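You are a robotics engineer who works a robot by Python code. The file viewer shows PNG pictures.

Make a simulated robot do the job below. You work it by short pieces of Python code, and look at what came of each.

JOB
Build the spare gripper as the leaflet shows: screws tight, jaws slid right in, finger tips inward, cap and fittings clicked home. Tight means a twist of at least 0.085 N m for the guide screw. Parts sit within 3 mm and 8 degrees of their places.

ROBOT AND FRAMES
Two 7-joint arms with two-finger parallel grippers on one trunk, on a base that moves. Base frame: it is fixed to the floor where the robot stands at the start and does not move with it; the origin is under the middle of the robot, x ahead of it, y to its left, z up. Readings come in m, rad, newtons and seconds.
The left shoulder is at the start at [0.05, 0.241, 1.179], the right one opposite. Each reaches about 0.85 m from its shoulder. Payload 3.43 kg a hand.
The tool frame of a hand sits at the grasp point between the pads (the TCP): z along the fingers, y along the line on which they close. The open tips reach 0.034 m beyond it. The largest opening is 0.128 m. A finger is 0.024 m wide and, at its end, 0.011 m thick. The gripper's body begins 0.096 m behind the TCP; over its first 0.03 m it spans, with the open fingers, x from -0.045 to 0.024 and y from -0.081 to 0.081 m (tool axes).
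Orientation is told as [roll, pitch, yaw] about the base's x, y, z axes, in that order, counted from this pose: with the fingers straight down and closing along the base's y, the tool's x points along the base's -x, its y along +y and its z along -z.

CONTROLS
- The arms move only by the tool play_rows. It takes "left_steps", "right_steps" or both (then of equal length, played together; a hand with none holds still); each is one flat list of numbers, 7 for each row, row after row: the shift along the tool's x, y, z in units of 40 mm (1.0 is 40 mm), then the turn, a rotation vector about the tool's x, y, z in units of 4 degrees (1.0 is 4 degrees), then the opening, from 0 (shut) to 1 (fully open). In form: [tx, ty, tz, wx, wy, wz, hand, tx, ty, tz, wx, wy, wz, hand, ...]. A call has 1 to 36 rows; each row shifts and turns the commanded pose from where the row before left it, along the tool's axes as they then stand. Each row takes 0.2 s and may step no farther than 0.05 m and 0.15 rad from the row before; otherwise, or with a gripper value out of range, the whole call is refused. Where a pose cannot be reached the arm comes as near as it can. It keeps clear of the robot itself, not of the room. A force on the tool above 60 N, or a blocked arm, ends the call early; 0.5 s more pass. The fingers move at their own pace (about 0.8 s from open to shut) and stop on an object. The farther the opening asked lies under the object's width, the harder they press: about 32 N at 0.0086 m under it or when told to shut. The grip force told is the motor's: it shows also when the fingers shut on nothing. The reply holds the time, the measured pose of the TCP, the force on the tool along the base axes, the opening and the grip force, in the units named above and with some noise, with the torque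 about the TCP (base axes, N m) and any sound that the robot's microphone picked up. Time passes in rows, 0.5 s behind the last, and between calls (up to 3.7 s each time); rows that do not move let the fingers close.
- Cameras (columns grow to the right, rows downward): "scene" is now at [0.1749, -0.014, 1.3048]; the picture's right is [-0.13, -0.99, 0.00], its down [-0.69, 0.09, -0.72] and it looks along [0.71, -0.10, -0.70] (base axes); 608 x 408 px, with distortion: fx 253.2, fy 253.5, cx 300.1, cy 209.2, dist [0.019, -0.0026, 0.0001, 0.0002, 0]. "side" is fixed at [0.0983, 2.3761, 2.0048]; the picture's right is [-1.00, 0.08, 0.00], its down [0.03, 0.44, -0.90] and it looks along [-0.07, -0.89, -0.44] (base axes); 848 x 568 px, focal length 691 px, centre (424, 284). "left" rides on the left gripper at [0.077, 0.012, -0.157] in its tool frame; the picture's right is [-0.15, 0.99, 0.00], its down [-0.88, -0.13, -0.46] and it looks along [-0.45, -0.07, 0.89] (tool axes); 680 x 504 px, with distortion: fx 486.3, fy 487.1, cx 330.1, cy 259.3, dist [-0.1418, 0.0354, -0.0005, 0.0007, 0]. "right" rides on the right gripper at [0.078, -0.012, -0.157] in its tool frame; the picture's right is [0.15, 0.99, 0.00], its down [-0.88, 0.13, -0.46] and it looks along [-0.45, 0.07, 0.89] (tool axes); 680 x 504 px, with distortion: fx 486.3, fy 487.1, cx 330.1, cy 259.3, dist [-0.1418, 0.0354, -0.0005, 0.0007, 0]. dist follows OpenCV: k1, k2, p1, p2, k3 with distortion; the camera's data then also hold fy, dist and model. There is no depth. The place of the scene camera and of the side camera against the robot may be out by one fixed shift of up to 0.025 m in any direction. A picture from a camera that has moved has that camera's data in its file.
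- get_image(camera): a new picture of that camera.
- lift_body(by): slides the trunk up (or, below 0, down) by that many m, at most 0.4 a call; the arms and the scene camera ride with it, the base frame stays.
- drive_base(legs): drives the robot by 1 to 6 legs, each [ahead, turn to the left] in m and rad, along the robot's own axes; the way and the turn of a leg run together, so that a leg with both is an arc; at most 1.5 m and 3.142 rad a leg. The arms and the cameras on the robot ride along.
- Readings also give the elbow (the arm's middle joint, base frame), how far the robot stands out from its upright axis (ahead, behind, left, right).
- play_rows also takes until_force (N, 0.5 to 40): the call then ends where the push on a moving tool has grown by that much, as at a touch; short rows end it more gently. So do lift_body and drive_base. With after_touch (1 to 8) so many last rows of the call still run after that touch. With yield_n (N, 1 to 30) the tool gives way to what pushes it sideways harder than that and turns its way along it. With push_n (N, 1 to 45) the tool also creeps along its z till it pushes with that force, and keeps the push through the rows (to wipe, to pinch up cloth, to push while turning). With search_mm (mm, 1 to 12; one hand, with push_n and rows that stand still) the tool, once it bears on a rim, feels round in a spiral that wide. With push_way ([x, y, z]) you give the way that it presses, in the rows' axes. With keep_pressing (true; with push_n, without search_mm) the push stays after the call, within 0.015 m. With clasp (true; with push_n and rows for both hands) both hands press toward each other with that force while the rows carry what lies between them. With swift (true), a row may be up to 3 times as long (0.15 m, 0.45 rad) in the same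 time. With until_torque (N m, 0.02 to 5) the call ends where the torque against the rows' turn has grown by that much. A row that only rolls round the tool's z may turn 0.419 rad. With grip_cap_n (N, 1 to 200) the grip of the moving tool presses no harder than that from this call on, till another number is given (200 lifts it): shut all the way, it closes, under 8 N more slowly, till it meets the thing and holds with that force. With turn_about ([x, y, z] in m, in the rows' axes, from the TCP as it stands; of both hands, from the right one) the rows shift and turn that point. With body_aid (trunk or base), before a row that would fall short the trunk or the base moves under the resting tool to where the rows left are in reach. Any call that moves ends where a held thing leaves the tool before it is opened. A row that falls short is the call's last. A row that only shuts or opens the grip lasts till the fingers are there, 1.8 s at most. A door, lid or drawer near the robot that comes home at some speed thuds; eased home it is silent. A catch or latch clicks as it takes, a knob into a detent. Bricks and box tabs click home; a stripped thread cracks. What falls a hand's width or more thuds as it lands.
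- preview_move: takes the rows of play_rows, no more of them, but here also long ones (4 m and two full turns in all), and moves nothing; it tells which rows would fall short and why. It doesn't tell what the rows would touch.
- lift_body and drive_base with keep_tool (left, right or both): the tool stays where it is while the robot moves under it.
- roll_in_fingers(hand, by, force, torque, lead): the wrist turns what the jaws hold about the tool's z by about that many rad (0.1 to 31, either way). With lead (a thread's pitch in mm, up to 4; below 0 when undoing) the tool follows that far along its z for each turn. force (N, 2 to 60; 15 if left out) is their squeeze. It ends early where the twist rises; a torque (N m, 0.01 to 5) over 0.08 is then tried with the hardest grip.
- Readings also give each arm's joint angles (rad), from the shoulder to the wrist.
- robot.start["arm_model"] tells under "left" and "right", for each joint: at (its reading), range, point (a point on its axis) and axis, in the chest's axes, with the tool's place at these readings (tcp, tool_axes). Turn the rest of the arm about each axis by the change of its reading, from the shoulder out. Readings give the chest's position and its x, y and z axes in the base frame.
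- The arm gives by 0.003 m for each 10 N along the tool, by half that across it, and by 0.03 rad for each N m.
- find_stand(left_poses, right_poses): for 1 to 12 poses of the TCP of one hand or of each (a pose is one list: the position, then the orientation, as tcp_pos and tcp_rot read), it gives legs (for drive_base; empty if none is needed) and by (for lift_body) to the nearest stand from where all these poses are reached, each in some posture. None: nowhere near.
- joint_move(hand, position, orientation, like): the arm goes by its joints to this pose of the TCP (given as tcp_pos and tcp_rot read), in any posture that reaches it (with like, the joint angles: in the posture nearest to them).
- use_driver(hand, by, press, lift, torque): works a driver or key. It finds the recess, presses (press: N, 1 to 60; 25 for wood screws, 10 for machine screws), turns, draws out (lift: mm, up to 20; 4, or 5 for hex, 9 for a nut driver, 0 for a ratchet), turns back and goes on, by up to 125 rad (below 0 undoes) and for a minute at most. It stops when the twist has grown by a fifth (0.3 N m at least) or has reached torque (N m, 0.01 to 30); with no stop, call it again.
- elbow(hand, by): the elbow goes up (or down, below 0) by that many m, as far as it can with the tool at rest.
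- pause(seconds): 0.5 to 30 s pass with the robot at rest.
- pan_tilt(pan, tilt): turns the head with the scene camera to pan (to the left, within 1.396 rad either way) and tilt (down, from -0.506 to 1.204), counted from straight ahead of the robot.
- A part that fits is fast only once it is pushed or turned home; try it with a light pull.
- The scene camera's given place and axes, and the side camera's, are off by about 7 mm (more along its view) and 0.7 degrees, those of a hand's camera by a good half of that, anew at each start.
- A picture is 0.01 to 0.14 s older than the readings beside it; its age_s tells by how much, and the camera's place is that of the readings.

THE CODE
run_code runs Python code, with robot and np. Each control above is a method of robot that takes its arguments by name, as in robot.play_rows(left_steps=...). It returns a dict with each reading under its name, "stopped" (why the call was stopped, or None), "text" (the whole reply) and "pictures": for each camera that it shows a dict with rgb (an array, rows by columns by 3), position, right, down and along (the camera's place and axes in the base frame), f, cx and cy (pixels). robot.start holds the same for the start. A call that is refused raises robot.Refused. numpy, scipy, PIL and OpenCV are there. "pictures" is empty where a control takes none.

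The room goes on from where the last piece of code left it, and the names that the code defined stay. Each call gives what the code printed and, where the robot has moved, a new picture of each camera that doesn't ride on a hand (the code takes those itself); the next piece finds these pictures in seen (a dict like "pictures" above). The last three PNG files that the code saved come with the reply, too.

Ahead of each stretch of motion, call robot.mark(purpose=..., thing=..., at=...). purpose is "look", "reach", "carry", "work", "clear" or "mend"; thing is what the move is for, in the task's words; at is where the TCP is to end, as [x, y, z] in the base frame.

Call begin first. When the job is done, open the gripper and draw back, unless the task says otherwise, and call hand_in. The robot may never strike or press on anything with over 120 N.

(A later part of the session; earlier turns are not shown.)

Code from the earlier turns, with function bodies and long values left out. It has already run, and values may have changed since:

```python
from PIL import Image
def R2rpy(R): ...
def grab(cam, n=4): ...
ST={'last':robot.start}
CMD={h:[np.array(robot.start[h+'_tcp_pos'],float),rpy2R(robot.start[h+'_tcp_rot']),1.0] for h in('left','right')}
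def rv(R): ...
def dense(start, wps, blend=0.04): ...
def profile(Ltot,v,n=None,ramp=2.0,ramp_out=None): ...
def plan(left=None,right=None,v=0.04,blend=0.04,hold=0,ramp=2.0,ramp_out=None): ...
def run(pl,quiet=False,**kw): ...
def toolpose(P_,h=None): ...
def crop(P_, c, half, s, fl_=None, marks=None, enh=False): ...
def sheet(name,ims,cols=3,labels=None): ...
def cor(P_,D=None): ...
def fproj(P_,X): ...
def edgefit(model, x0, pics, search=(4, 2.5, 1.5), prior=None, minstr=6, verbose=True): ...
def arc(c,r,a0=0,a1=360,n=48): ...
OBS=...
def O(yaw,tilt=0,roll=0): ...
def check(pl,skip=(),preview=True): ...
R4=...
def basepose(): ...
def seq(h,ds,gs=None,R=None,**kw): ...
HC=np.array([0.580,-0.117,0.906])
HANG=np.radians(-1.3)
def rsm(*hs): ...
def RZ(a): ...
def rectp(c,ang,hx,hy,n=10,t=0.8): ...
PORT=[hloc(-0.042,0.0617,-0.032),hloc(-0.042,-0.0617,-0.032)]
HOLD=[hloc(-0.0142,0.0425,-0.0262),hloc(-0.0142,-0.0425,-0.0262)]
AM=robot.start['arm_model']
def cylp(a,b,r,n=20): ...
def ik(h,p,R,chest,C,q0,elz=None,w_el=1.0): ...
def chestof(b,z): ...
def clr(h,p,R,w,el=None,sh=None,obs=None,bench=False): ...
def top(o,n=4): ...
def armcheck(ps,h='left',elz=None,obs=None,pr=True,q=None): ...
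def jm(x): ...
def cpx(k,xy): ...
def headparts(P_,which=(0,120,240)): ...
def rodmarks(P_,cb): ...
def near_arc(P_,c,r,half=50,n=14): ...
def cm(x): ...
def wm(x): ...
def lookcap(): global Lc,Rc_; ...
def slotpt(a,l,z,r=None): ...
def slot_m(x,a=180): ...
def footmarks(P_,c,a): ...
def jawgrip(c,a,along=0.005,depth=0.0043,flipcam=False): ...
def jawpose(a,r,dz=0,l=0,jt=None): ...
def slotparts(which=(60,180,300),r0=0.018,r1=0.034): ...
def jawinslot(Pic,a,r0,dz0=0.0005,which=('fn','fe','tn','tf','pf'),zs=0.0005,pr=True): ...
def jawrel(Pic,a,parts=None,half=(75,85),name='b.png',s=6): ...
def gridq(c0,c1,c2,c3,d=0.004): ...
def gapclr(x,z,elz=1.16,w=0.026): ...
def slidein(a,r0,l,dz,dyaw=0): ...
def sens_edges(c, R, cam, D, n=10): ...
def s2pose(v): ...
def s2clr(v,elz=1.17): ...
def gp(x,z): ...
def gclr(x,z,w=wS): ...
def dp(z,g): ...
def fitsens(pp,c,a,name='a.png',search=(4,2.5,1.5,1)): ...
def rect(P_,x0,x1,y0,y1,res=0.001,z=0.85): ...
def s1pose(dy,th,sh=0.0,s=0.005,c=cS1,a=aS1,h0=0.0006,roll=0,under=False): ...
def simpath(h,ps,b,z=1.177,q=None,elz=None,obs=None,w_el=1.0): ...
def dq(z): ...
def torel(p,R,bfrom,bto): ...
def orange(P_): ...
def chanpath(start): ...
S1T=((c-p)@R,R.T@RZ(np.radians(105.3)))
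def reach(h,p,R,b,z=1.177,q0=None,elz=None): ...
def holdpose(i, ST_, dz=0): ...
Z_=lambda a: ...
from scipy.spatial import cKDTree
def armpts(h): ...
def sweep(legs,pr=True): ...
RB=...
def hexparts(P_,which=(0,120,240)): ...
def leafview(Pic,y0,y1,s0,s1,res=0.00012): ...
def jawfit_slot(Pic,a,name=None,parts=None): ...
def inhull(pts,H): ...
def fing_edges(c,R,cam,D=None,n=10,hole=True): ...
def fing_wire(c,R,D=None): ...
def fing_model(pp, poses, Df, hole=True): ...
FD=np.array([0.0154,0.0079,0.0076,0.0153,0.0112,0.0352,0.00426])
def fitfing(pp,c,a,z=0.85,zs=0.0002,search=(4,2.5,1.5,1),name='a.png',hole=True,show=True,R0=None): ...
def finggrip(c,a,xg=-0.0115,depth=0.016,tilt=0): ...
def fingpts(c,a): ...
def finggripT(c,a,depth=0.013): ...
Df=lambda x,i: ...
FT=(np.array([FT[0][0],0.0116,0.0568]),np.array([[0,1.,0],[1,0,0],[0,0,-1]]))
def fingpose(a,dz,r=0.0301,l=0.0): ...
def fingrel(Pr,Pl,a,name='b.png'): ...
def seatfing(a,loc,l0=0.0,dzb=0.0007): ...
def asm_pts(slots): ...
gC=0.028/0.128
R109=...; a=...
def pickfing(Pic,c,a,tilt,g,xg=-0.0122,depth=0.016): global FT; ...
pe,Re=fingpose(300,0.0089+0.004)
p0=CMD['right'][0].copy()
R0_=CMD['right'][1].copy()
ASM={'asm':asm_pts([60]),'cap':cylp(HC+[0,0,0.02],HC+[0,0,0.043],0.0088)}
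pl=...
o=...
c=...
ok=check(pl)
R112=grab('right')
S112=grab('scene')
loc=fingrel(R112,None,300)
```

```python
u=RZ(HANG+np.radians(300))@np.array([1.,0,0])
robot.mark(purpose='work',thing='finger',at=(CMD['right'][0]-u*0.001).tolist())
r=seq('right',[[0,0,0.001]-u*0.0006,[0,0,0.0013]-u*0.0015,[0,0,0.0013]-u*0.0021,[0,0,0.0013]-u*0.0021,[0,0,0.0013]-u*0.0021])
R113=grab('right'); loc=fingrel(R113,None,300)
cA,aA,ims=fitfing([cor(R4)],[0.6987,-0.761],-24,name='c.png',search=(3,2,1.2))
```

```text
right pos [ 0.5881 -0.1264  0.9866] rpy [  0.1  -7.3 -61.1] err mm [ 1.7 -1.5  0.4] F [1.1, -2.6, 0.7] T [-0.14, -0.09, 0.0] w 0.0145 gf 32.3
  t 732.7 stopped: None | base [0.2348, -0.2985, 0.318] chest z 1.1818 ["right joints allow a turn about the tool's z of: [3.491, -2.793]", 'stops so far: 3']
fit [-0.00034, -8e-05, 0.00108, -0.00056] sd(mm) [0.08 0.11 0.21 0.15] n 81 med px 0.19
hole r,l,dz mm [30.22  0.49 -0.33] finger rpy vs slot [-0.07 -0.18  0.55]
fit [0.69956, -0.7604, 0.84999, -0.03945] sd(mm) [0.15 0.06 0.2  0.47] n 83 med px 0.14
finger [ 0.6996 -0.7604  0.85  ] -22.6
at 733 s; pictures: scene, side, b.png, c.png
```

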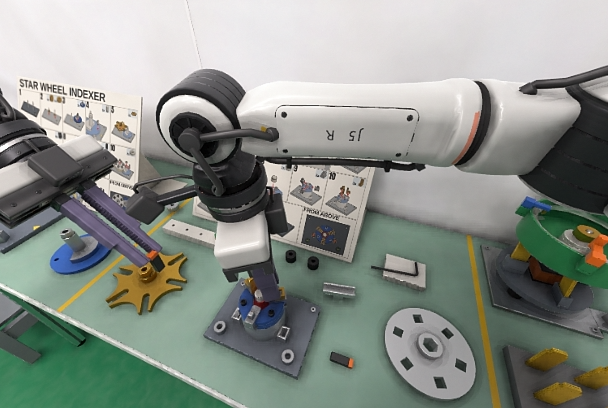

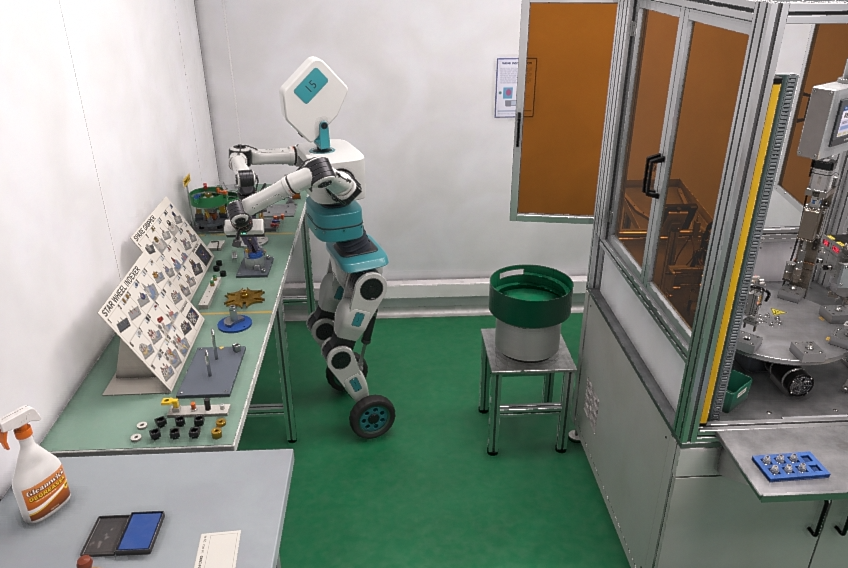

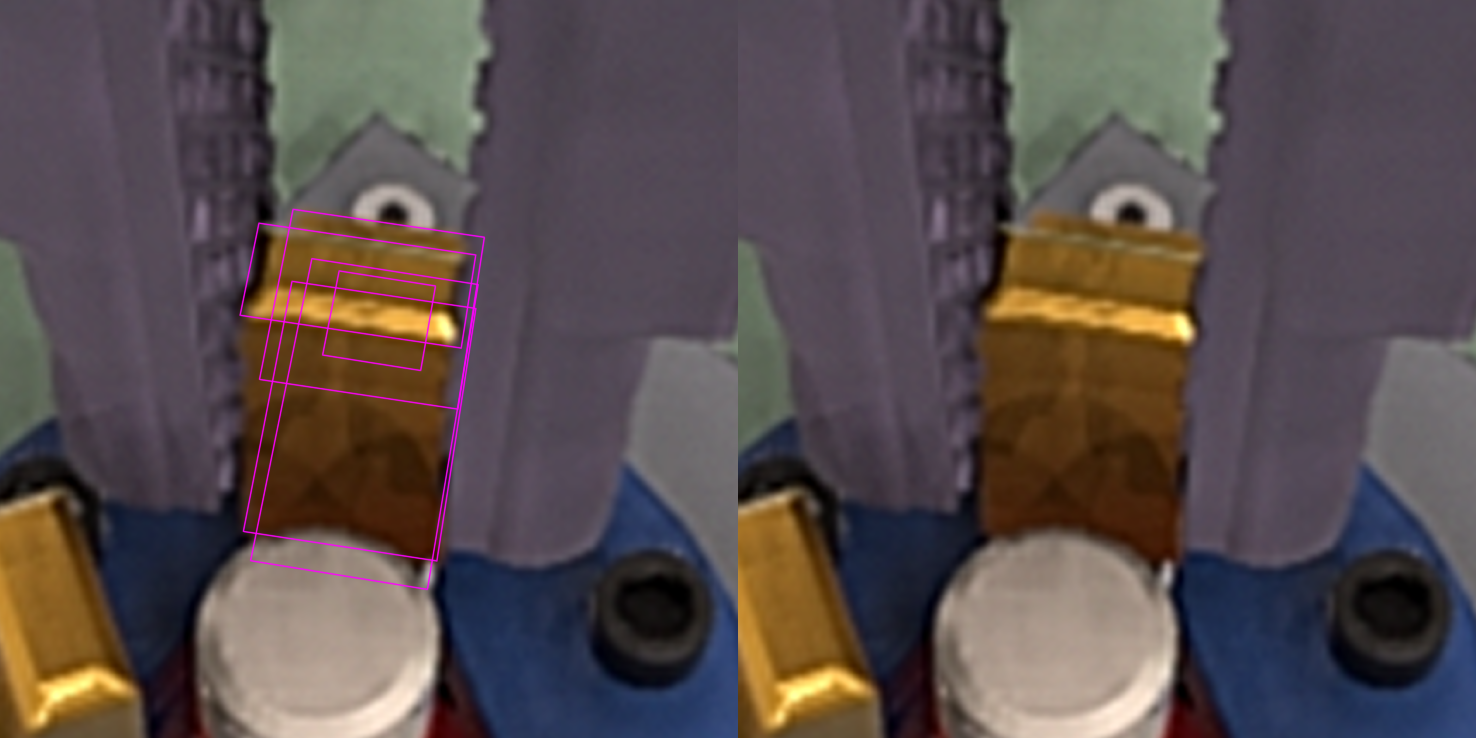

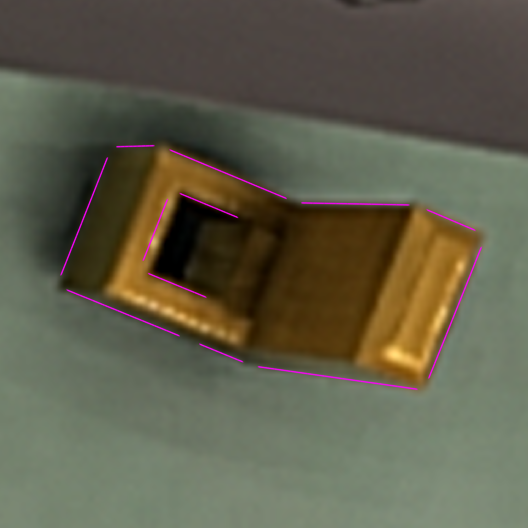

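```python
ASM['asm']=asm_pts([60,300])
pA,RAg=finggrip(cA,aA,xg=-0.009,depth=0.016,tilt=0); gC=0.028/0.128
p0=CMD['right'][0].copy(); Rc=CMD['right'][1].copy(); g1=0.020/0.128
rel_=[(p0+u*0.0008,Rc,g1)]*3; q0=rel_[-1][0]
sv=CMD['right']; CMD['right']=list(rel_[-1])
pl=plan(right=[(q0+[0,0,0.045],Rc,g1),(np.array([0.635,-0.33,1.02]),O(-48,-3),gC),(np.array([0.655,-0.62,1.0]),O(-30),gC),(pA+[-0.006,0.008,0.055],RAg,gC),(pA+[0,0,0.023],RAg,gC)],v=0.045,blend=0.028,hold=1,ramp_out=2.5)
CMD['right']=sv
o=armcheck(pl['right']+[(pA,RAg,gC)],'right',obs=RB,pr=False,elz=1.17); print([x[3][0] for x in o]); print(o[-1])
print([np.round(p-q0,3).tolist() for p,_,_ in pl['right'][:4]])
ok=check({'right':rel_+pl['right']})
if ok and min(x[3][0][1] for x in o)>20:
    robot.mark(purpose='clear',thing='finger',at=(q0+[0,0,0.035]).tolist())
    r=run({'right':rel_+pl['right'][:2]},quiet=True)
    R114=grab('right',3)
    robot.mark(purpose='reach',thing='finger',at=pA.tolist())
    r=run({'right':pl['right'][2:]}); print(r['right_joint angles'],r['right_elbow'])
    R115=grab('right')
    c,a,ims=fitfing([cor(R115)],cA,aA,show=False,hole=False); p,R=toolpose(R115); print(p.round(4),CMD['right'][0].round(4))
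    im=crop(R114,fproj(cor(R114),HC+[0,0,0.035])[0],66,4)[0]
    sheet('b.png',ims+[im],2); Image.fromarray(crop(R115,(340,252),(340,252),1.6)[0]).save('a.png')
```

```text
[('elbow/orange', 167.8), ('elbow/orange', 170.1), ('elbow/orange', 141.0), ('elbow/orange', 109.6), ('elbow/orange', 90.9), ('elbow/orange', 88.8), ('elbow/orange', 104.7), ('elbow/orange', 135.1), ('motor/orange', 141.8), ('motor/orange', 113.1), ('motor/orange', 88.7), ('fin+/orange', 73.0), ('fin+/orange', 67.9), ('body/orange', 69.5), ('fin+/chute', 74.3), ('body/chute', 67.2), ('body/chute', 60.3), ('body/chute', 51.2), ('body/chute', 49.7), ('body/chute', 49.7), ('body/chute', 49.7)]
(20, 0.0, [0.399, -0.82, 1.17], [('body/chute', 49.7), ('body/post', 56.0), ('motor/chute', 62.9)], [1.7, 1.81, -1.8, 1.77, -1.62, 1.47, -2.47])
[[0.0, 0.0, 0.011], [0.001, -0.004, 0.038], [0.009, -0.039, 0.043], [0.019, -0.081, 0.041]]
right 23 rows; min clearance [(5.7, 'rod', 7, 0), (5.7, 'rod', 7, 1), (5.7, 'rod', 7, 2)]
every row is in reach
right pos [ 0.6932 -0.7597  0.924 ] rpy [ -0.1   0.2 -22.1] err mm [ 1.9 -2.8 -2.2] F [-0.1, 0.1, 0.5] T [0.0, 0.02, 0.0] w 0.0283 gf 0.0
  t 738.9 stopped: None | base [0.2348, -0.2985, 0.318] chest z 1.1773 ["right joints allow a turn about the tool's z of: [5.411, -0.524]", 'stops so far: 3']
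[1.44, 1.808, -1.524, 1.763, -1.553, 1.491, -2.485] [0.4027, -0.8195, 1.1832]
fit [0.70161, -0.75936, 0.8501, -0.03832] sd(mm) [0.11 0.06 0.27 0.52] n 79 med px 0.21
finger [ 0.7016 -0.7594  0.8501] -22.0
[ 0.6943 -0.7598  0.925 ] [ 0.6913 -0.7569  0.9262]
at 739 s; pictures: scene, side, b.png, a.png
```

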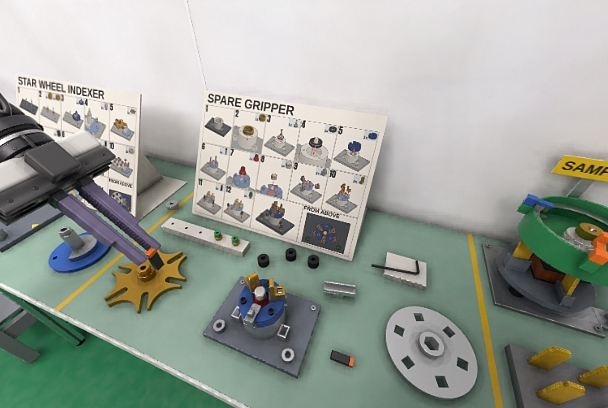

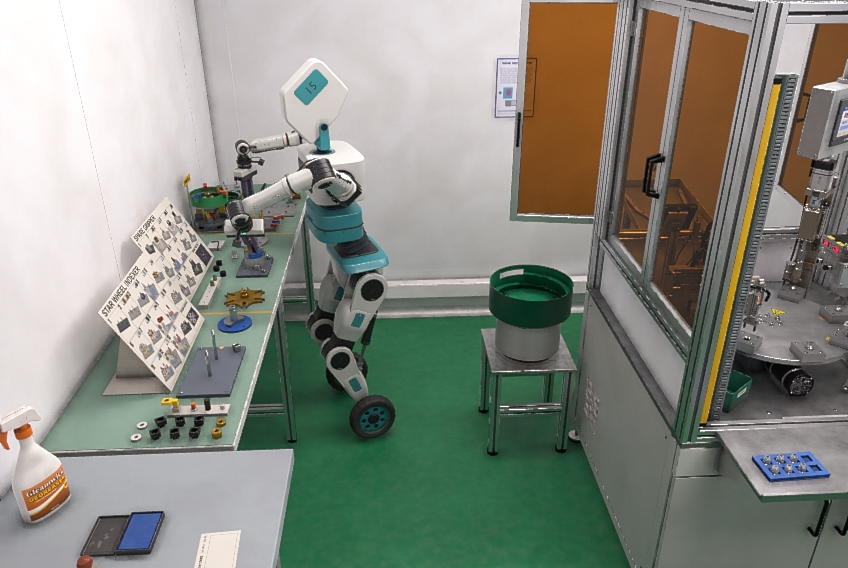

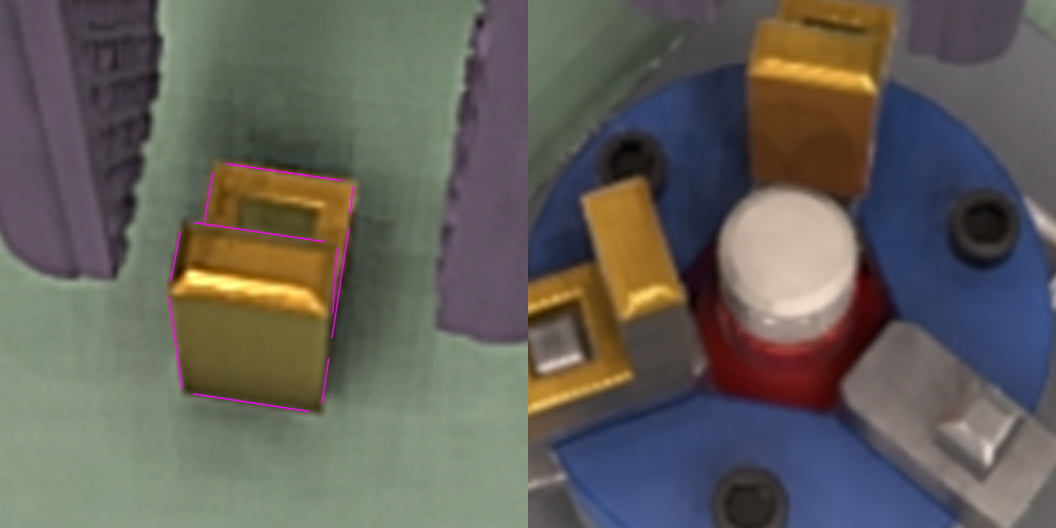

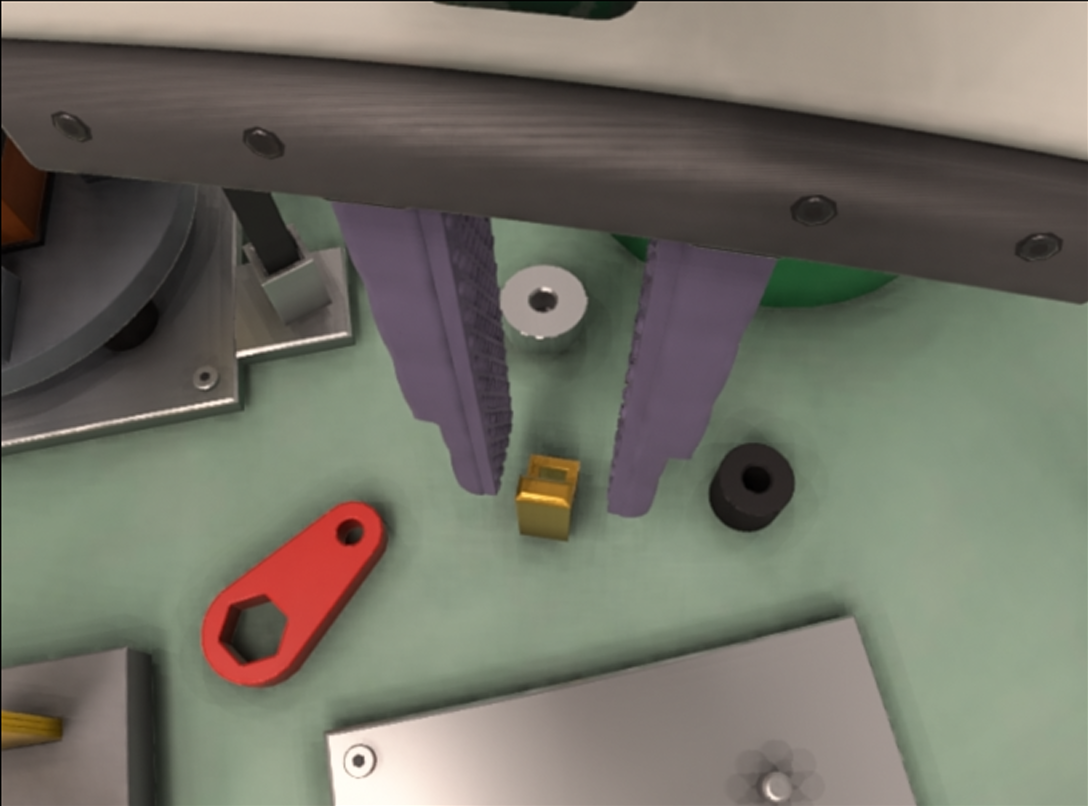

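```python
R116=pickfing(R115,c,a,0,gC,xg=-0.009)
r=ST['last']
if 0.0138<r['right_gripper_width']<0.0155:
    rsm('right'); CMD['right'][2]=0
    pe,Re=fingpose(180,0.0089+0.004); p0=CMD['right'][0].copy(); R0_=CMD['right'][1].copy(); print(pe,np.degrees(R2rpy(Re)))
    pl=plan(right=[(p0+[0,0,0.05],R0_,0),(np.array([0.665,-0.64,1.02]),O(-50),0),(np.array([0.61,-0.40,1.03]),O(-115),0),(np.array([0.55,-0.19,1.03]),O(-172),0),(pe+[-0.012,-0.004,0.02],Re,0),(pe,Re,0)],v=0.045,blend=0.03,hold=1,ramp_out=2.5)
    o=armcheck([(p,R,0.021/0.128) for p,R,_ in pl['right']+[fingpose(180,0)+(0,)]],'right',obs=dict(RB,**ASM),pr=False,elz=1.17); print([x[3][0] for x in o])
    T_=cKDTree(np.vstack(list(ASM.values())))
    dd=[T_.query(fingpts(p+R@FT[0],np.degrees(np.arctan2((R@FT[1])[1,0],(R@FT[1])[0,0]))))[0].min() for p,R,_ in pl['right']]; print(np.round(dd,3))
    ok=check(pl)
    if ok and min(x[3][0][1] for x in o)>3 and min(dd)>0.004:
        robot.mark(purpose='carry',thing='finger',at=fingpose(180,0)[0].tolist())
        r=run(pl); print(r['right_joint angles'],r['right_elbow'])
        R117=grab('right'); L117=grab('left'); loc=fingrel(R117,L117,180)
```

```text
right pos [ 0.6922 -0.7549  0.903 ] rpy [  0.    0.1 -21.8] err mm [ 2.  -1.8 -1.5] F [0.1, -0.2, 0.6] T [-0.04, 0.04, -0.02] w 0.0143 gf 31.8
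  t 741.5 stopped: None | base [0.2348, -0.2985, 0.318] chest z 1.1793 ["right joints allow a turn about the tool's z of: [5.411, -0.524]", 'stops so far: 3']
fit [0.70156, -0.75964] sd(mm) [0.05 0.05] n 56 med px 0.16
in tool [-0.0107  0.0001  0.0532] [[-1.0, -0.0, 0.002], [-0.0, 1.0, 0.002], [-0.002, 0.002, -1.0]] [ 0.6916 -0.7559  0.9034]
[ 0.5606 -0.1164  0.9976] [  0.1265   0.087  178.7002]
[('body/chute', 49.0), ('body/chute', 52.4), ('body/chute', 62.7), ('fin+/chute', 71.0), ('fin+/chute', 68.3), ('fin+/chute', 67.8), ('fin+/orange', 70.7), ('fin+/orange', 70.0), ('fin+/orange', 79.1), ('fin+/orange', 96.1), ('body/orange', 115.3), ('body/orange', 135.1), ('elbow/chute', 155.5), ('elbow/orange', 131.8), ('elbow/orange', 108.1), ('elbow/orange', 92.4), ('elbow/orange', 87.1), ('tip-/asm', 84.6), ('tip-/asm', 59.3), ('tip-/asm', 37.9), ('tip+/asm', 28.7), ('tip-/asm', 13.3), ('tip+/asm', 8.0), ('tip+/asm', 8.0), ('tip+/cap', 4.4)]
[0.602 0.598 0.569 0.534 0.499 0.466 0.435 0.403 0.372 0.34  0.307 0.275 0.242 0.21  0.179 0.148 0.118 0.091 0.068 0.041 0.026 0.011 0.006 0.006]
right 24 rows; min clearance [(16.7, 'rod', 7, 22), (16.7, 'rod', 7, 23), (25.0, 'rod', 7, 21)]
every row is in reach
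right pos [ 0.5609 -0.1156  0.9974] rpy [ -0.1   0.1 178.9] err mm [ 0.3  0.8 -0.2] F [-0.4, 0.6, -0.5] T [-0.04, -0.01, 0.02] w 0.0143 gf 32.0
  t 746.6 stopped: None | base [0.2348, -0.2984, 0.318] chest z 1.1806 ["right joints allow a turn about the tool's z of: [1.047, -4.887]", 'stops so far: 3']
[1.756, 0.023, -1.592, 1.628, -1.391, 1.543, 1.937] [0.6408, -0.4039, 1.2341]
fit [-0.00136, 0.00206, -0.00052, -7e-05] sd(mm) [0.06 0.05 0.18 0.08] n 118 med px 0.17
hole r,l,dz mm [29.82  1.18 11.91] finger rpy vs slot [-0.14  0.13  0.17]
at 747 s; pictures: scene, side, a.png, b.png
```

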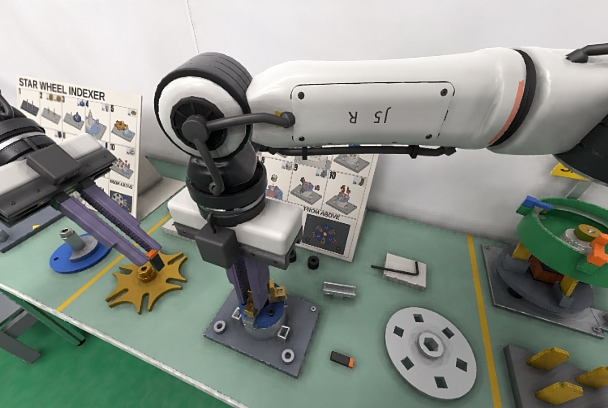

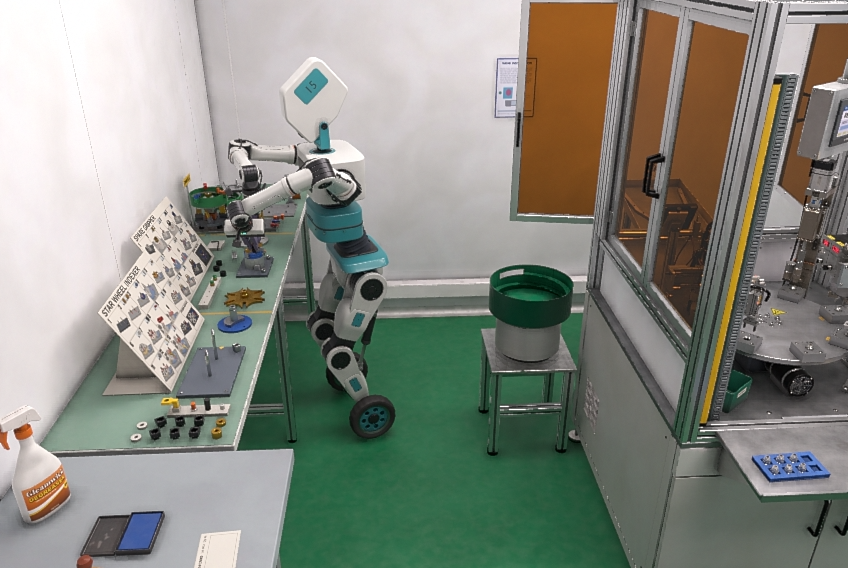

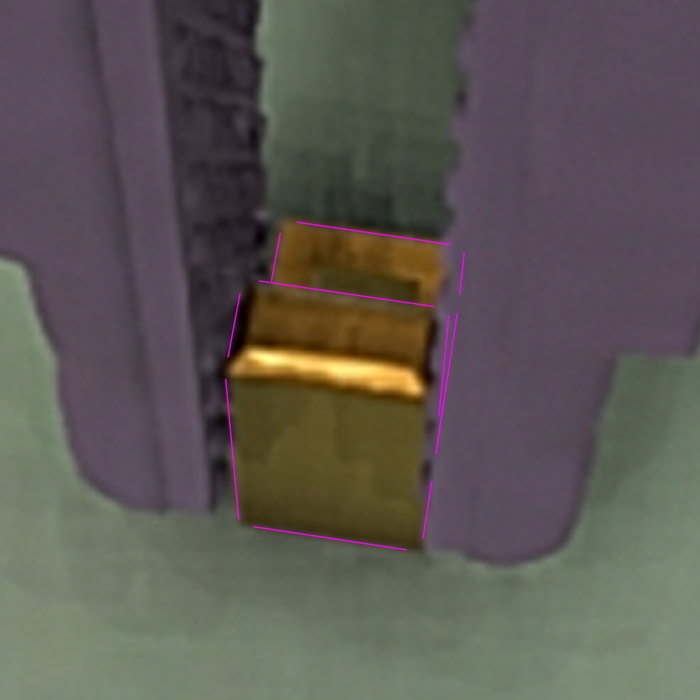

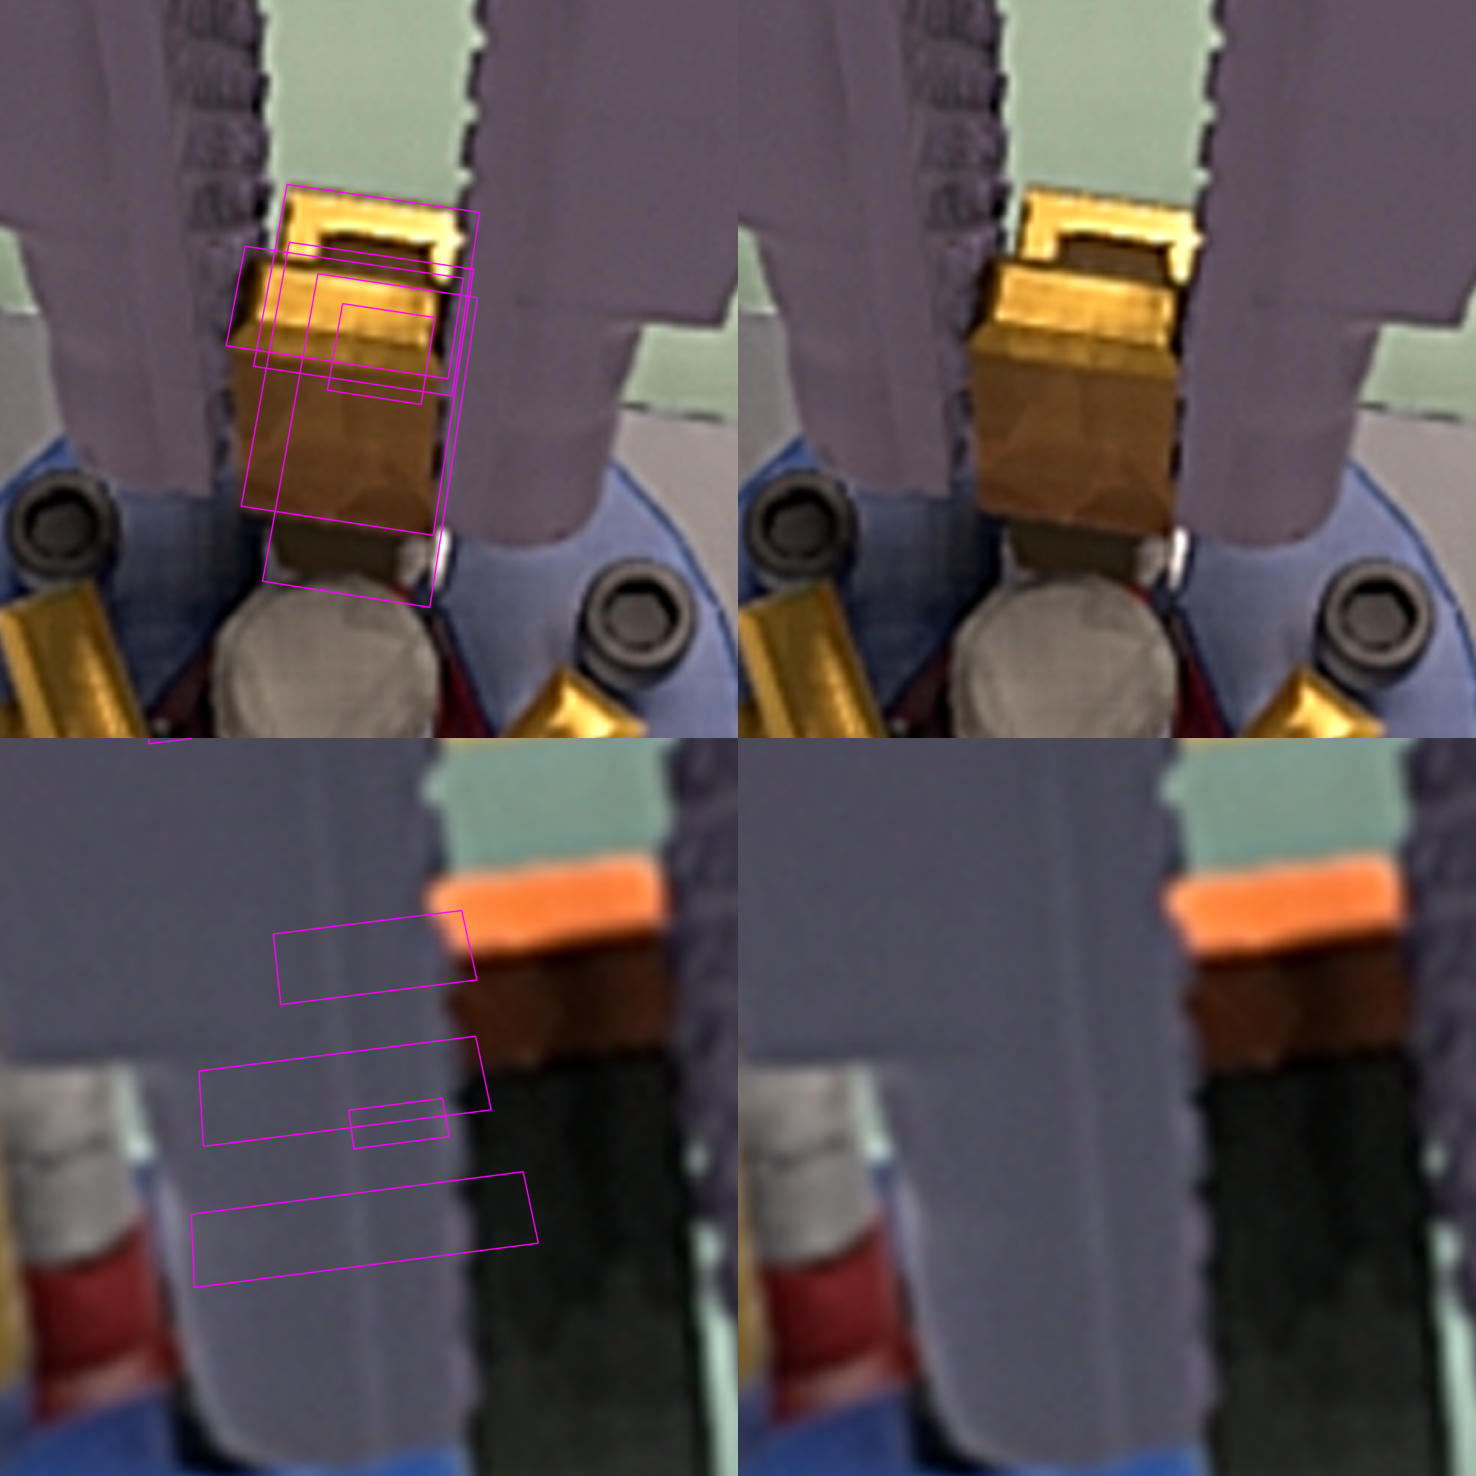

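```python
r=seatfing(180,loc+np.array([0.0001,0,0]),l0=0.0001,dzb=0.0001)
R118=grab('right'); S118=grab('scene'); loc=fingrel(R118,None,180)
Image.fromarray(crop(S118,fproj(S118,HC+[0,0,0.03])[0],45,9,enh=True)[0]).save('a.png')
```

```text
right pos [ 0.5594 -0.115   0.9852] rpy [ -0.1   0.1 178.9] err mm [-1.2  0.3  1.4] F [0.1, -0.8, 2.3] T [-0.03, 0.02, -0.03] w 0.0143 gf 31.6
  t 749.3 stopped: None | base [0.2348, -0.2985, 0.318] chest z 1.1807 ["right joints allow a turn about the tool's z of: [1.047, -4.887]", 'stops so far: 3']
went down 12.4 of 11.8
fit [-0.00073, 0.00126, -0.00105, 0.00011] sd(mm) [0.06 0.05 0.17 0.09] n 118 med px 0.18
hole r,l,dz mm [30.67  0.36  0.02] finger rpy vs slot [-0.19  0.07  0.18]
at 749 s; pictures: scene, side, b.png, a.png
```

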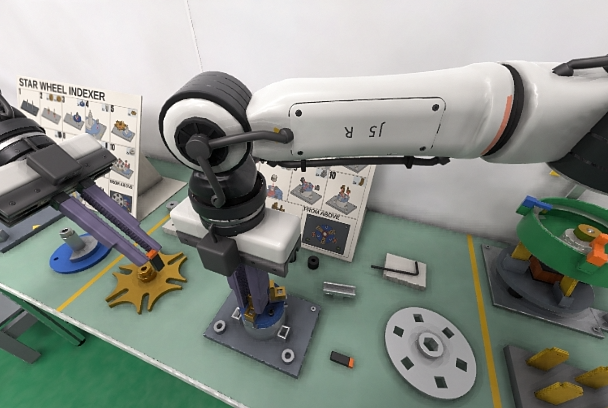

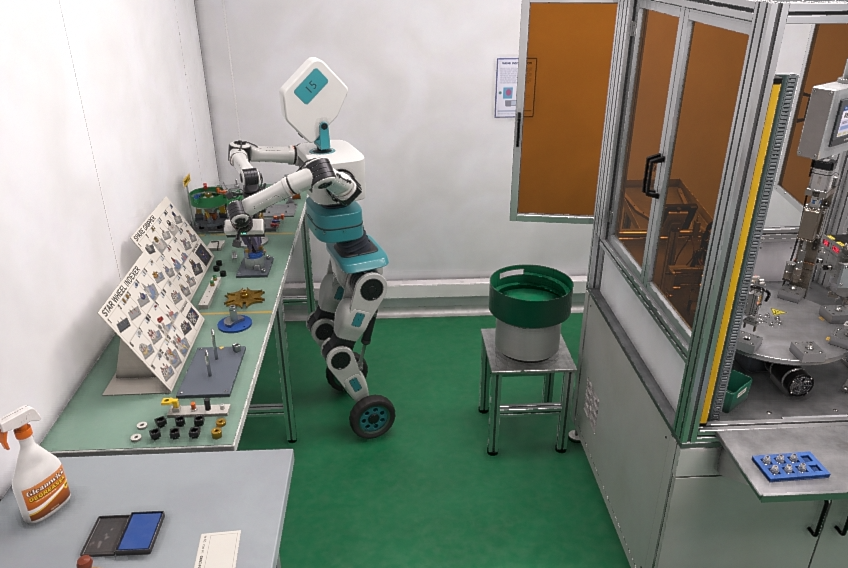

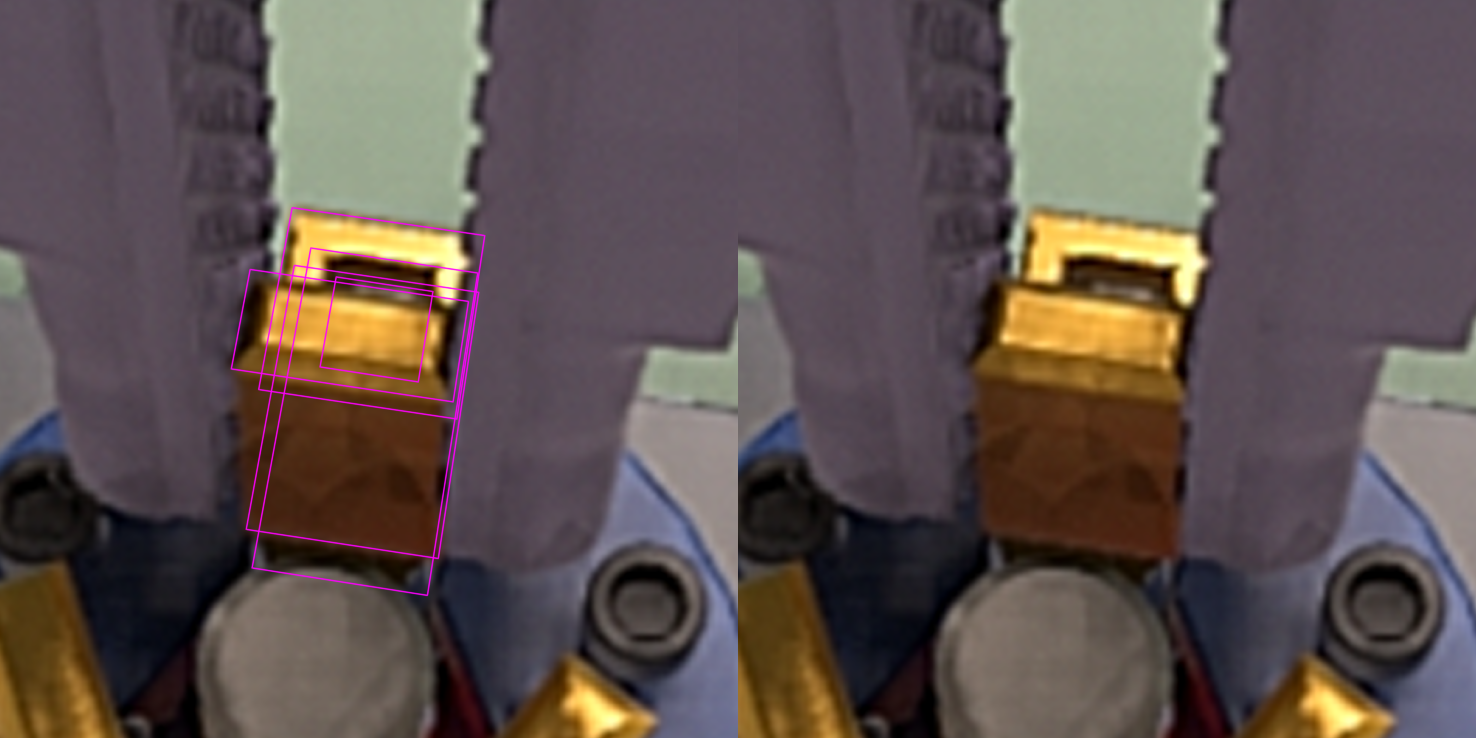

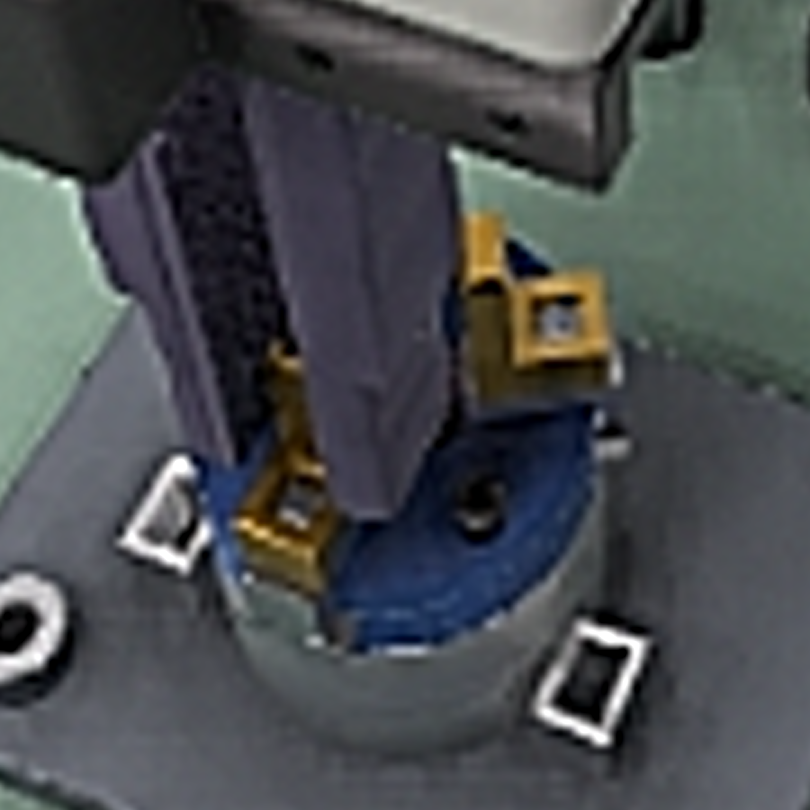

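```python
ASM['asm']=asm_pts([60,180,300]); bn=np.array(basepose()); ch,C=chestof(bn,1.18)
cS2n=np.array([0.567,-0.2566,0.854])
for th in(48,42):
  for under in(False,True):
    p,R=s1pose(0,th,s=0.005,c=cS2n,a=-90.0,under=under); STk=((cS2n-p)@R,R.T@RZ(np.radians(-90)))
    ph,Rh=holdpose(1,STk,-0.015)
    for elz in(1.08,1.16,1.24):
        out=[]
        for pp_,RR in((p,R),(ph,Rh)):
            bs=[]
            for j7 in(-2.2,0,2.2):
                q,F_,e=ik('right',pp_,RR,ch,C,np.array([1.4,0.9,-1.4,2.3,-1.8,1.0,j7]),elz); e+=np.linalg.norm(rv(F_['R'].T@RR))*0.1; bs.append((round(e*1e3,1),q.round(2).tolist(),F_['pts'][3].round(2).tolist()))
            out.append(min(bs))
        print(th,'pick under' if under else 'pick top',elz,*out)
```

```text
48 pick top 1.08 (np.float64(0.0), [0.62, 1.2, -1.17, 2.41, -2.03, 0.64, -0.15], [0.52, -0.76, 1.08]) (np.float64(0.0), [1.13, 0.77, -1.49, 2.33, -2.2, 0.92, -2.77], [0.62, -0.64, 1.08])
48 pick top 1.16 (np.float64(0.0), [1.49, 1.18, -2.11, 2.41, -2.24, 0.36, 0.2], [0.57, -0.74, 1.16]) (np.float64(0.0), [1.51, 0.74, -1.89, 2.33, -2.26, 0.69, -2.52], [0.65, -0.62, 1.16])
48 pick top 1.24 (np.float64(0.0), [1.86, 1.02, -2.55, 2.41, -2.82, 0.22, 0.89], [0.6, -0.71, 1.21]) (np.float64(0.0), [1.84, 0.6, -2.23, 2.33, -2.47, 0.48, -2.13], [0.65, -0.59, 1.24])
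48 pick under 1.08 (np.float64(0.0), [0.6, 1.2, -1.15, 2.41, -2.03, 0.65, 2.98], [0.52, -0.76, 1.08]) (np.float64(0.0), [1.12, 0.77, -1.48, 2.33, -2.2, 0.92, 0.37], [0.62, -0.64, 1.08])
48 pick under 1.16 (np.float64(0.0), [1.5, 1.18, -2.13, 2.41, -2.25, 0.36, -2.93], [0.57, -0.74, 1.16]) (np.float64(0.0), [1.51, 0.74, -1.89, 2.33, -2.26, 0.69, 0.62], [0.65, -0.62, 1.16])
48 pick under 1.24 (np.float64(0.0), [1.86, 1.02, -2.55, 2.41, -2.82, 0.22, -2.25], [0.6, -0.71, 1.21]) (np.float64(0.0), [1.84, 0.6, -2.23, 2.33, -2.47, 0.48, 1.01], [0.65, -0.59, 1.24])
42 pick top 1.08 (np.float64(0.0), [0.78, 1.14, -1.26, 2.42, -2.07, 0.8, -0.02], [0.55, -0.74, 1.08]) (np.float64(0.0), [1.1, 0.85, -1.54, 2.34, -2.3, 0.75, -2.76], [0.61, -0.66, 1.08])
42 pick top 1.16 (np.float64(0.0), [1.49, 1.12, -2.03, 2.42, -2.18, 0.54, 0.24], [0.58, -0.72, 1.16]) (np.float64(0.0), [1.52, 0.79, -1.99, 2.34, -2.48, 0.54, -2.4], [0.64, -0.64, 1.16])
42 pick top 1.24 (np.float64(0.0), [1.94, 0.91, -2.55, 2.42, -2.6, 0.31, 0.82], [0.61, -0.68, 1.24]) (np.float64(0.0), [1.81, 0.65, -2.31, 2.34, -2.84, 0.41, -1.87], [0.65, -0.6, 1.23])
42 pick under 1.08 (np.float64(0.2), [0.38, 1.03, -0.8, 2.42, -2.06, 1.0, 2.98], [0.51, -0.73, 1.02]) (np.float64(0.0), [1.09, 0.85, -1.54, 2.34, -2.3, 0.75, 0.38], [0.61, -0.66, 1.08])
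42 pick under 1.16 (np.float64(0.0), [1.5, 1.12, -2.04, 2.42, -2.18, 0.53, -2.9], [0.59, -0.72, 1.16]) (np.float64(0.0), [1.51, 0.79, -1.98, 2.34, -2.48, 0.55, 0.74], [0.64, -0.64, 1.16])
42 pick under 1.24 (np.float64(0.0), [1.94, 0.91, -2.55, 2.42, -2.6, 0.31, -2.33], [0.61, -0.68, 1.24]) (np.float64(0.0), [1.81, 0.65, -2.31, 2.34, -2.84, 0.42, 1.27], [0.65, -0.6, 1.23])
at 749 s; pictures: none, as the robot has not moved
```

```python
u=RZ(HANG+np.pi)@np.array([1.,0,0]); p0=CMD['right'][0].copy(); Rc=CMD['right'][1].copy(); g1=0.020/0.128; gT=0.024/0.128
up=np.array([0,0,0.001])
rel_=[(p0+up*0.7-u*0.0006,Rc,0),(p0+up-u*0.0015,Rc,0),(p0+up-u*0.0015,Rc,0)]+[(p0+up-u*0.001,Rc,g1)]*3; q0=rel_[-1][0]
pT2,RT2=s1pose(0,48,s=0.005,c=cS2n,a=-90.0)
sv=CMD['right']; CMD['right']=list(rel_[-1])
plR=plan(right=[(q0+[-0.004,0,0.045],Rc,g1),(np.array([0.555,-0.21,1.02]),O(-135,22),gT),(pT2+[0,-0.008,0.05],O(-95,44),gT),(pT2+[0,-0.002,0.014],RT2,gT)],v=0.035,blend=0.025,hold=1,ramp_out=2.5)['right']
CMD['right']=sv
rsm('left'); CMD['left'][2]=0
pH,RH=holdpose(0,S1T,0.006); pHo=pH+[0,0.005,0]
n=len(plR)-2
F=dense(CMD['left'],[(pHo+[0,0.035,0.03],RH,0),(pHo,RH,0)],0.025); plL=[F[0](s) for s in profile(F[1],0.04,n-1,2.0,3.0)]; plL+=[plL[-1]]
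GUIDE={'guide':np.vstack([arc(HC+[0,0,z],0.036,n=120) for z in np.arange(0,0.0201,0.002)]),'asm':ASM['asm'],'jaws':np.vstack([HC+np.array([[r_,l_,z] for r_ in(0.034,0.037,0.040) for l_,z in((-0.01,0.0062),(0.01,0.0062),(-0.01,0.012),(0.01,0.012),(-0.007,0.019),(0.007,0.019),(-0.007,0.0255),(0.007,0.0255))])@RZ(HANG+np.radians(a)).T for a in(60,180,300)]),
 'ports':np.vstack([arc(PORT[i]-[0,0,z],0.0094,n=40) for i in(0,1) for z in(0,0.004,0.008)]),'holders':np.vstack([q+[0,0,-z] for i in(0,1) for q in rectp(HOLD[i],HANG,0.0093,0.0073) for z in(0,0.004)])}
for dz in(0.006,0,-0.010,-0.015,-0.017):
    print(dz,top(clr('left',*holdpose(0,S1T,dz),0.0118,obs=GUIDE),4),'open',top(clr('left',*holdpose(0,S1T,dz),0.017,obs=GUIDE),2))
o=armcheck(plR,'right',obs=dict(RB,**GUIDE),pr=False,elz=1.18); print([x[3][0] for x in o]); print(o[-1])
o=armcheck(plL,'left',obs=GUIDE,pr=False); print([x[1] for x in o],o[-1])
check({'right':rel_+plR,'left':[tuple(CMD['left'])]*8+plL})
```

```text
0.006 [('tip+/guide', 3.0), ('tip+/jaws', 6.3), ('tip-/guide', 7.6), ('tip+/asm', 14.6)] open [('tip+/guide', 3.0), ('tip+/jaws', 4.1)]
0 [('tip+/guide', 3.0), ('tip+/jaws', 6.4), ('tip-/guide', 7.6), ('tip-/holders', 15.8)] open [('tip+/guide', 3.0), ('tip+/jaws', 4.2)]
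-0.01 [('tip+/guide', 6.2), ('tip-/holders', 7.7), ('tip+/holders', 7.7), ('tip-/guide', 9.7)] open [('tip+/guide', 6.2), ('tip-/holders', 7.8)]
-0.015 [('tip-/holders', 4.0), ('tip+/holders', 4.0), ('tip-/ports', 5.3), ('tip+/guide', 9.6)] open [('tip-/holders', 4.1), ('tip+/holders', 4.3)]
-0.017 [('tip-/holders', 2.5), ('tip+/holders', 2.6), ('tip-/ports', 3.6), ('tip+/guide', 10.9)] open [('tip-/holders', 2.6), ('tip+/holders', 3.0)]
[('tip+/asm', 1.1), ('tip+/asm', 17.2), ('tip-/asm', 28.3), ('tip-/asm', 27.2), ('tip-/asm', 26.9), ('tip-/asm', 28.7), ('tip-/asm', 33.4), ('tip-/asm', 38.8), ('tip-/asm', 45.3), ('tip-/asm', 52.4), ('tip-/asm', 58.4), ('tip-/asm', 65.5), ('tip-/guide', 70.9), ('tip-/guide', 78.2), ('tip-/asm', 91.7), ('fore/orange', 170.6), ('fore/orange', 161.6), ('tip-/ports', 70.7), ('tip-/ports', 68.7), ('tip-/ports', 68.7)]
(19, 0.0, [0.573, -0.737, 1.18], [('tip-/ports', 68.7), ('tip+/ports', 79.2), ('fin-/ports', 93.7)], [1.66, 1.17, -2.25, 2.43, -2.23, 0.34, 0.25])
[0.0, 0.0, 0.0, 0.0, 0.0, 0.0, 0.0, 0.0, 0.0, 0.0, 0.0, 0.0, 0.0, 0.0, 0.0, 0.0, 0.0, 0.0] (17, 0.0, [0.366, 0.174, 1.32], [('tip+/guide', 8.0), ('tip-/guide', 10.1), ('tip+/jaws', 13.7)], [-0.94, 2.55, 0.37, 1.81, -0.01, 0.81, 1.11])
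right 26 rows; min clearance [(3.8, 'rod', 7, 0), (3.8, 'rod', 7, 1), (3.8, 'rod', 7, 2)]
left 26 rows; min clearance [(12.8, 'housing', 4, 24), (12.8, 'housing', 4, 25), (14.4, 'housing', 4, 23)]
right hand would fall short: row 19, 20, 21, 22, 23, 24 (row 19: joint 4 at its end (1 is at the shoulder); short by 0.013 m and 0.087 rad; another posture of the arm reaches the last pose; with body_aid the robot looks for a place from which the rows are in reach)
at 749 s; pictures: scene, side
```

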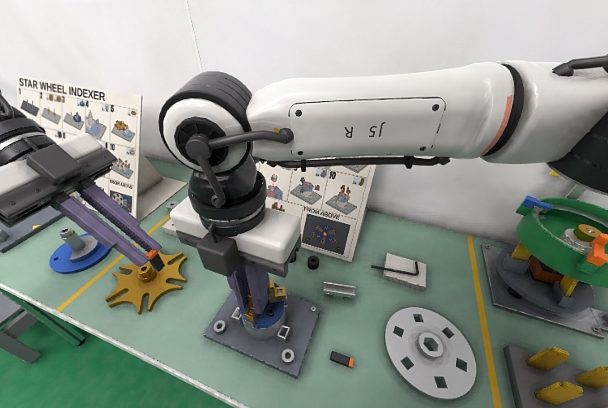

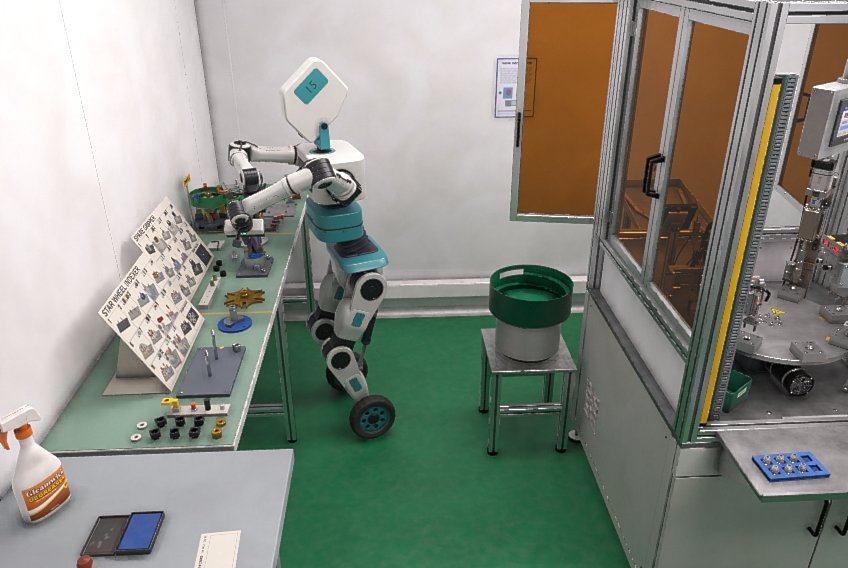

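```python
qB=np.array(ST['last']['left_joint angles']); lo,hi=np.array(AM['left']['range']).T
def marg(h,p,R,b,q0,z=1.18):
    ch,C=chestof(b,z); bs=[]
    for elz in(1.15,1.2,1.24,1.28,1.32,1.36):
        for j7 in(-2,0,2):
            qq=q0.copy(); qq[6]=j7; q,F_,e=ik(h,p,R,ch,C,qq,elz); e+=np.linalg.norm(rv(F_['R'].T@R))*0.1
            if e<5e-4 and (h=='right' or q[1]>1.6): bs.append((round(float(np.minimum(q-lo,hi-q)[:6].min()),2),q.round(2).tolist()))
    return max(bs) if bs else None
FIT=[np.array([0.707,0.055,0.915]),np.array([0.706,0.009,0.915])]
qR=np.array([1.4,0.9,-1.4,2.3,-1.8,1.0,0])
for hd in(0.15,0.0,-0.15):
    b=(bn[0],bn[1],hd); print('heading',hd)
    print('  hold0',marg('left',*holdpose(0,S1T,-0.015),b,qB))
    for nm,p in(('fit0',FIT[0]),('fit1',FIT[1]),('port0',PORT[0]+[0,0,0.05]),('port1',PORT[1]+[0,0,0.05]),('port1 up',PORT[1]+[0,0,0.12])):
        print('  ',nm,marg('left',p,O(0),b,qB))
    print('  s2',marg('right',pT2,RT2,b,qR),'up',marg('right',pT2+[0,0,0.05],RT2,b,qR))
```

```text
heading 0.15
  hold0 (0.25, [-0.9, 2.19, 0.35, 1.96, -0.37, 0.73, 1.34])
   fit0 (0.04, [-1.11, 2.49, 0.74, 1.51, -1.13, 1.1, -2.69])
   fit1 None
   port0 (0.14, [-0.89, 2.43, 0.72, 2.28, 1.76, -0.99, 1.14])
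   port1 None
   port1 up None
  s2 (0.23, [1.73, 0.84, -2.32, 2.28, -2.24, 0.2, 0.35]) up (0.16, [1.92, 0.86, -2.33, 2.36, -1.9, 0.23, 0.15])
heading 0.0
  hold0 (0.44, [-0.54, 2.0, -0.03, 2.07, -0.46, 0.71, 1.38])
   fit0 (0.17, [-0.98, 2.25, 0.63, 1.68, -1.22, 1.1, -2.61])
   fit1 (0.12, [-1.03, 2.31, 0.71, 1.73, -1.25, 1.1, -2.48])
   port0 (0.1, [-0.62, 2.4, 0.37, 2.41, -1.37, 0.83, -1.96])
   port1 None
   port1 up (0.05, [-0.98, 2.52, 1.17, 2.31, -1.23, 1.24, -1.61])
  s2 (0.36, [1.48, 0.75, -1.98, 2.16, -1.73, 0.39, -0.22]) up (0.29, [1.86, 0.67, -2.23, 2.23, -1.49, 0.22, -0.23])
heading -0.15
  hold0 (0.35, [1.84, 1.84, -2.13, 2.16, -1.07, 1.09, 1.81])
   fit0 (0.45, [-0.7, 2.04, 0.35, 1.82, -1.29, 1.11, -2.57])
   fit1 (0.34, [-0.81, 2.1, 0.49, 1.87, -1.32, 1.11, -2.42])
   port0 None
   port1 (0.06, [-0.93, 2.49, 0.83, 2.46, 1.67, -1.0, 1.73])
   port1 up (0.07, [-0.7, 2.44, 0.9, 2.44, -1.15, 1.1, -1.58])
  s2 (0.49, [1.49, 0.56, -1.96, 2.02, -1.48, 0.41, -0.46]) up (0.42, [1.67, 0.56, -2.0, 2.09, -1.32, 0.4, -0.46])
at 749 s; pictures: none, as the robot has not moved
```

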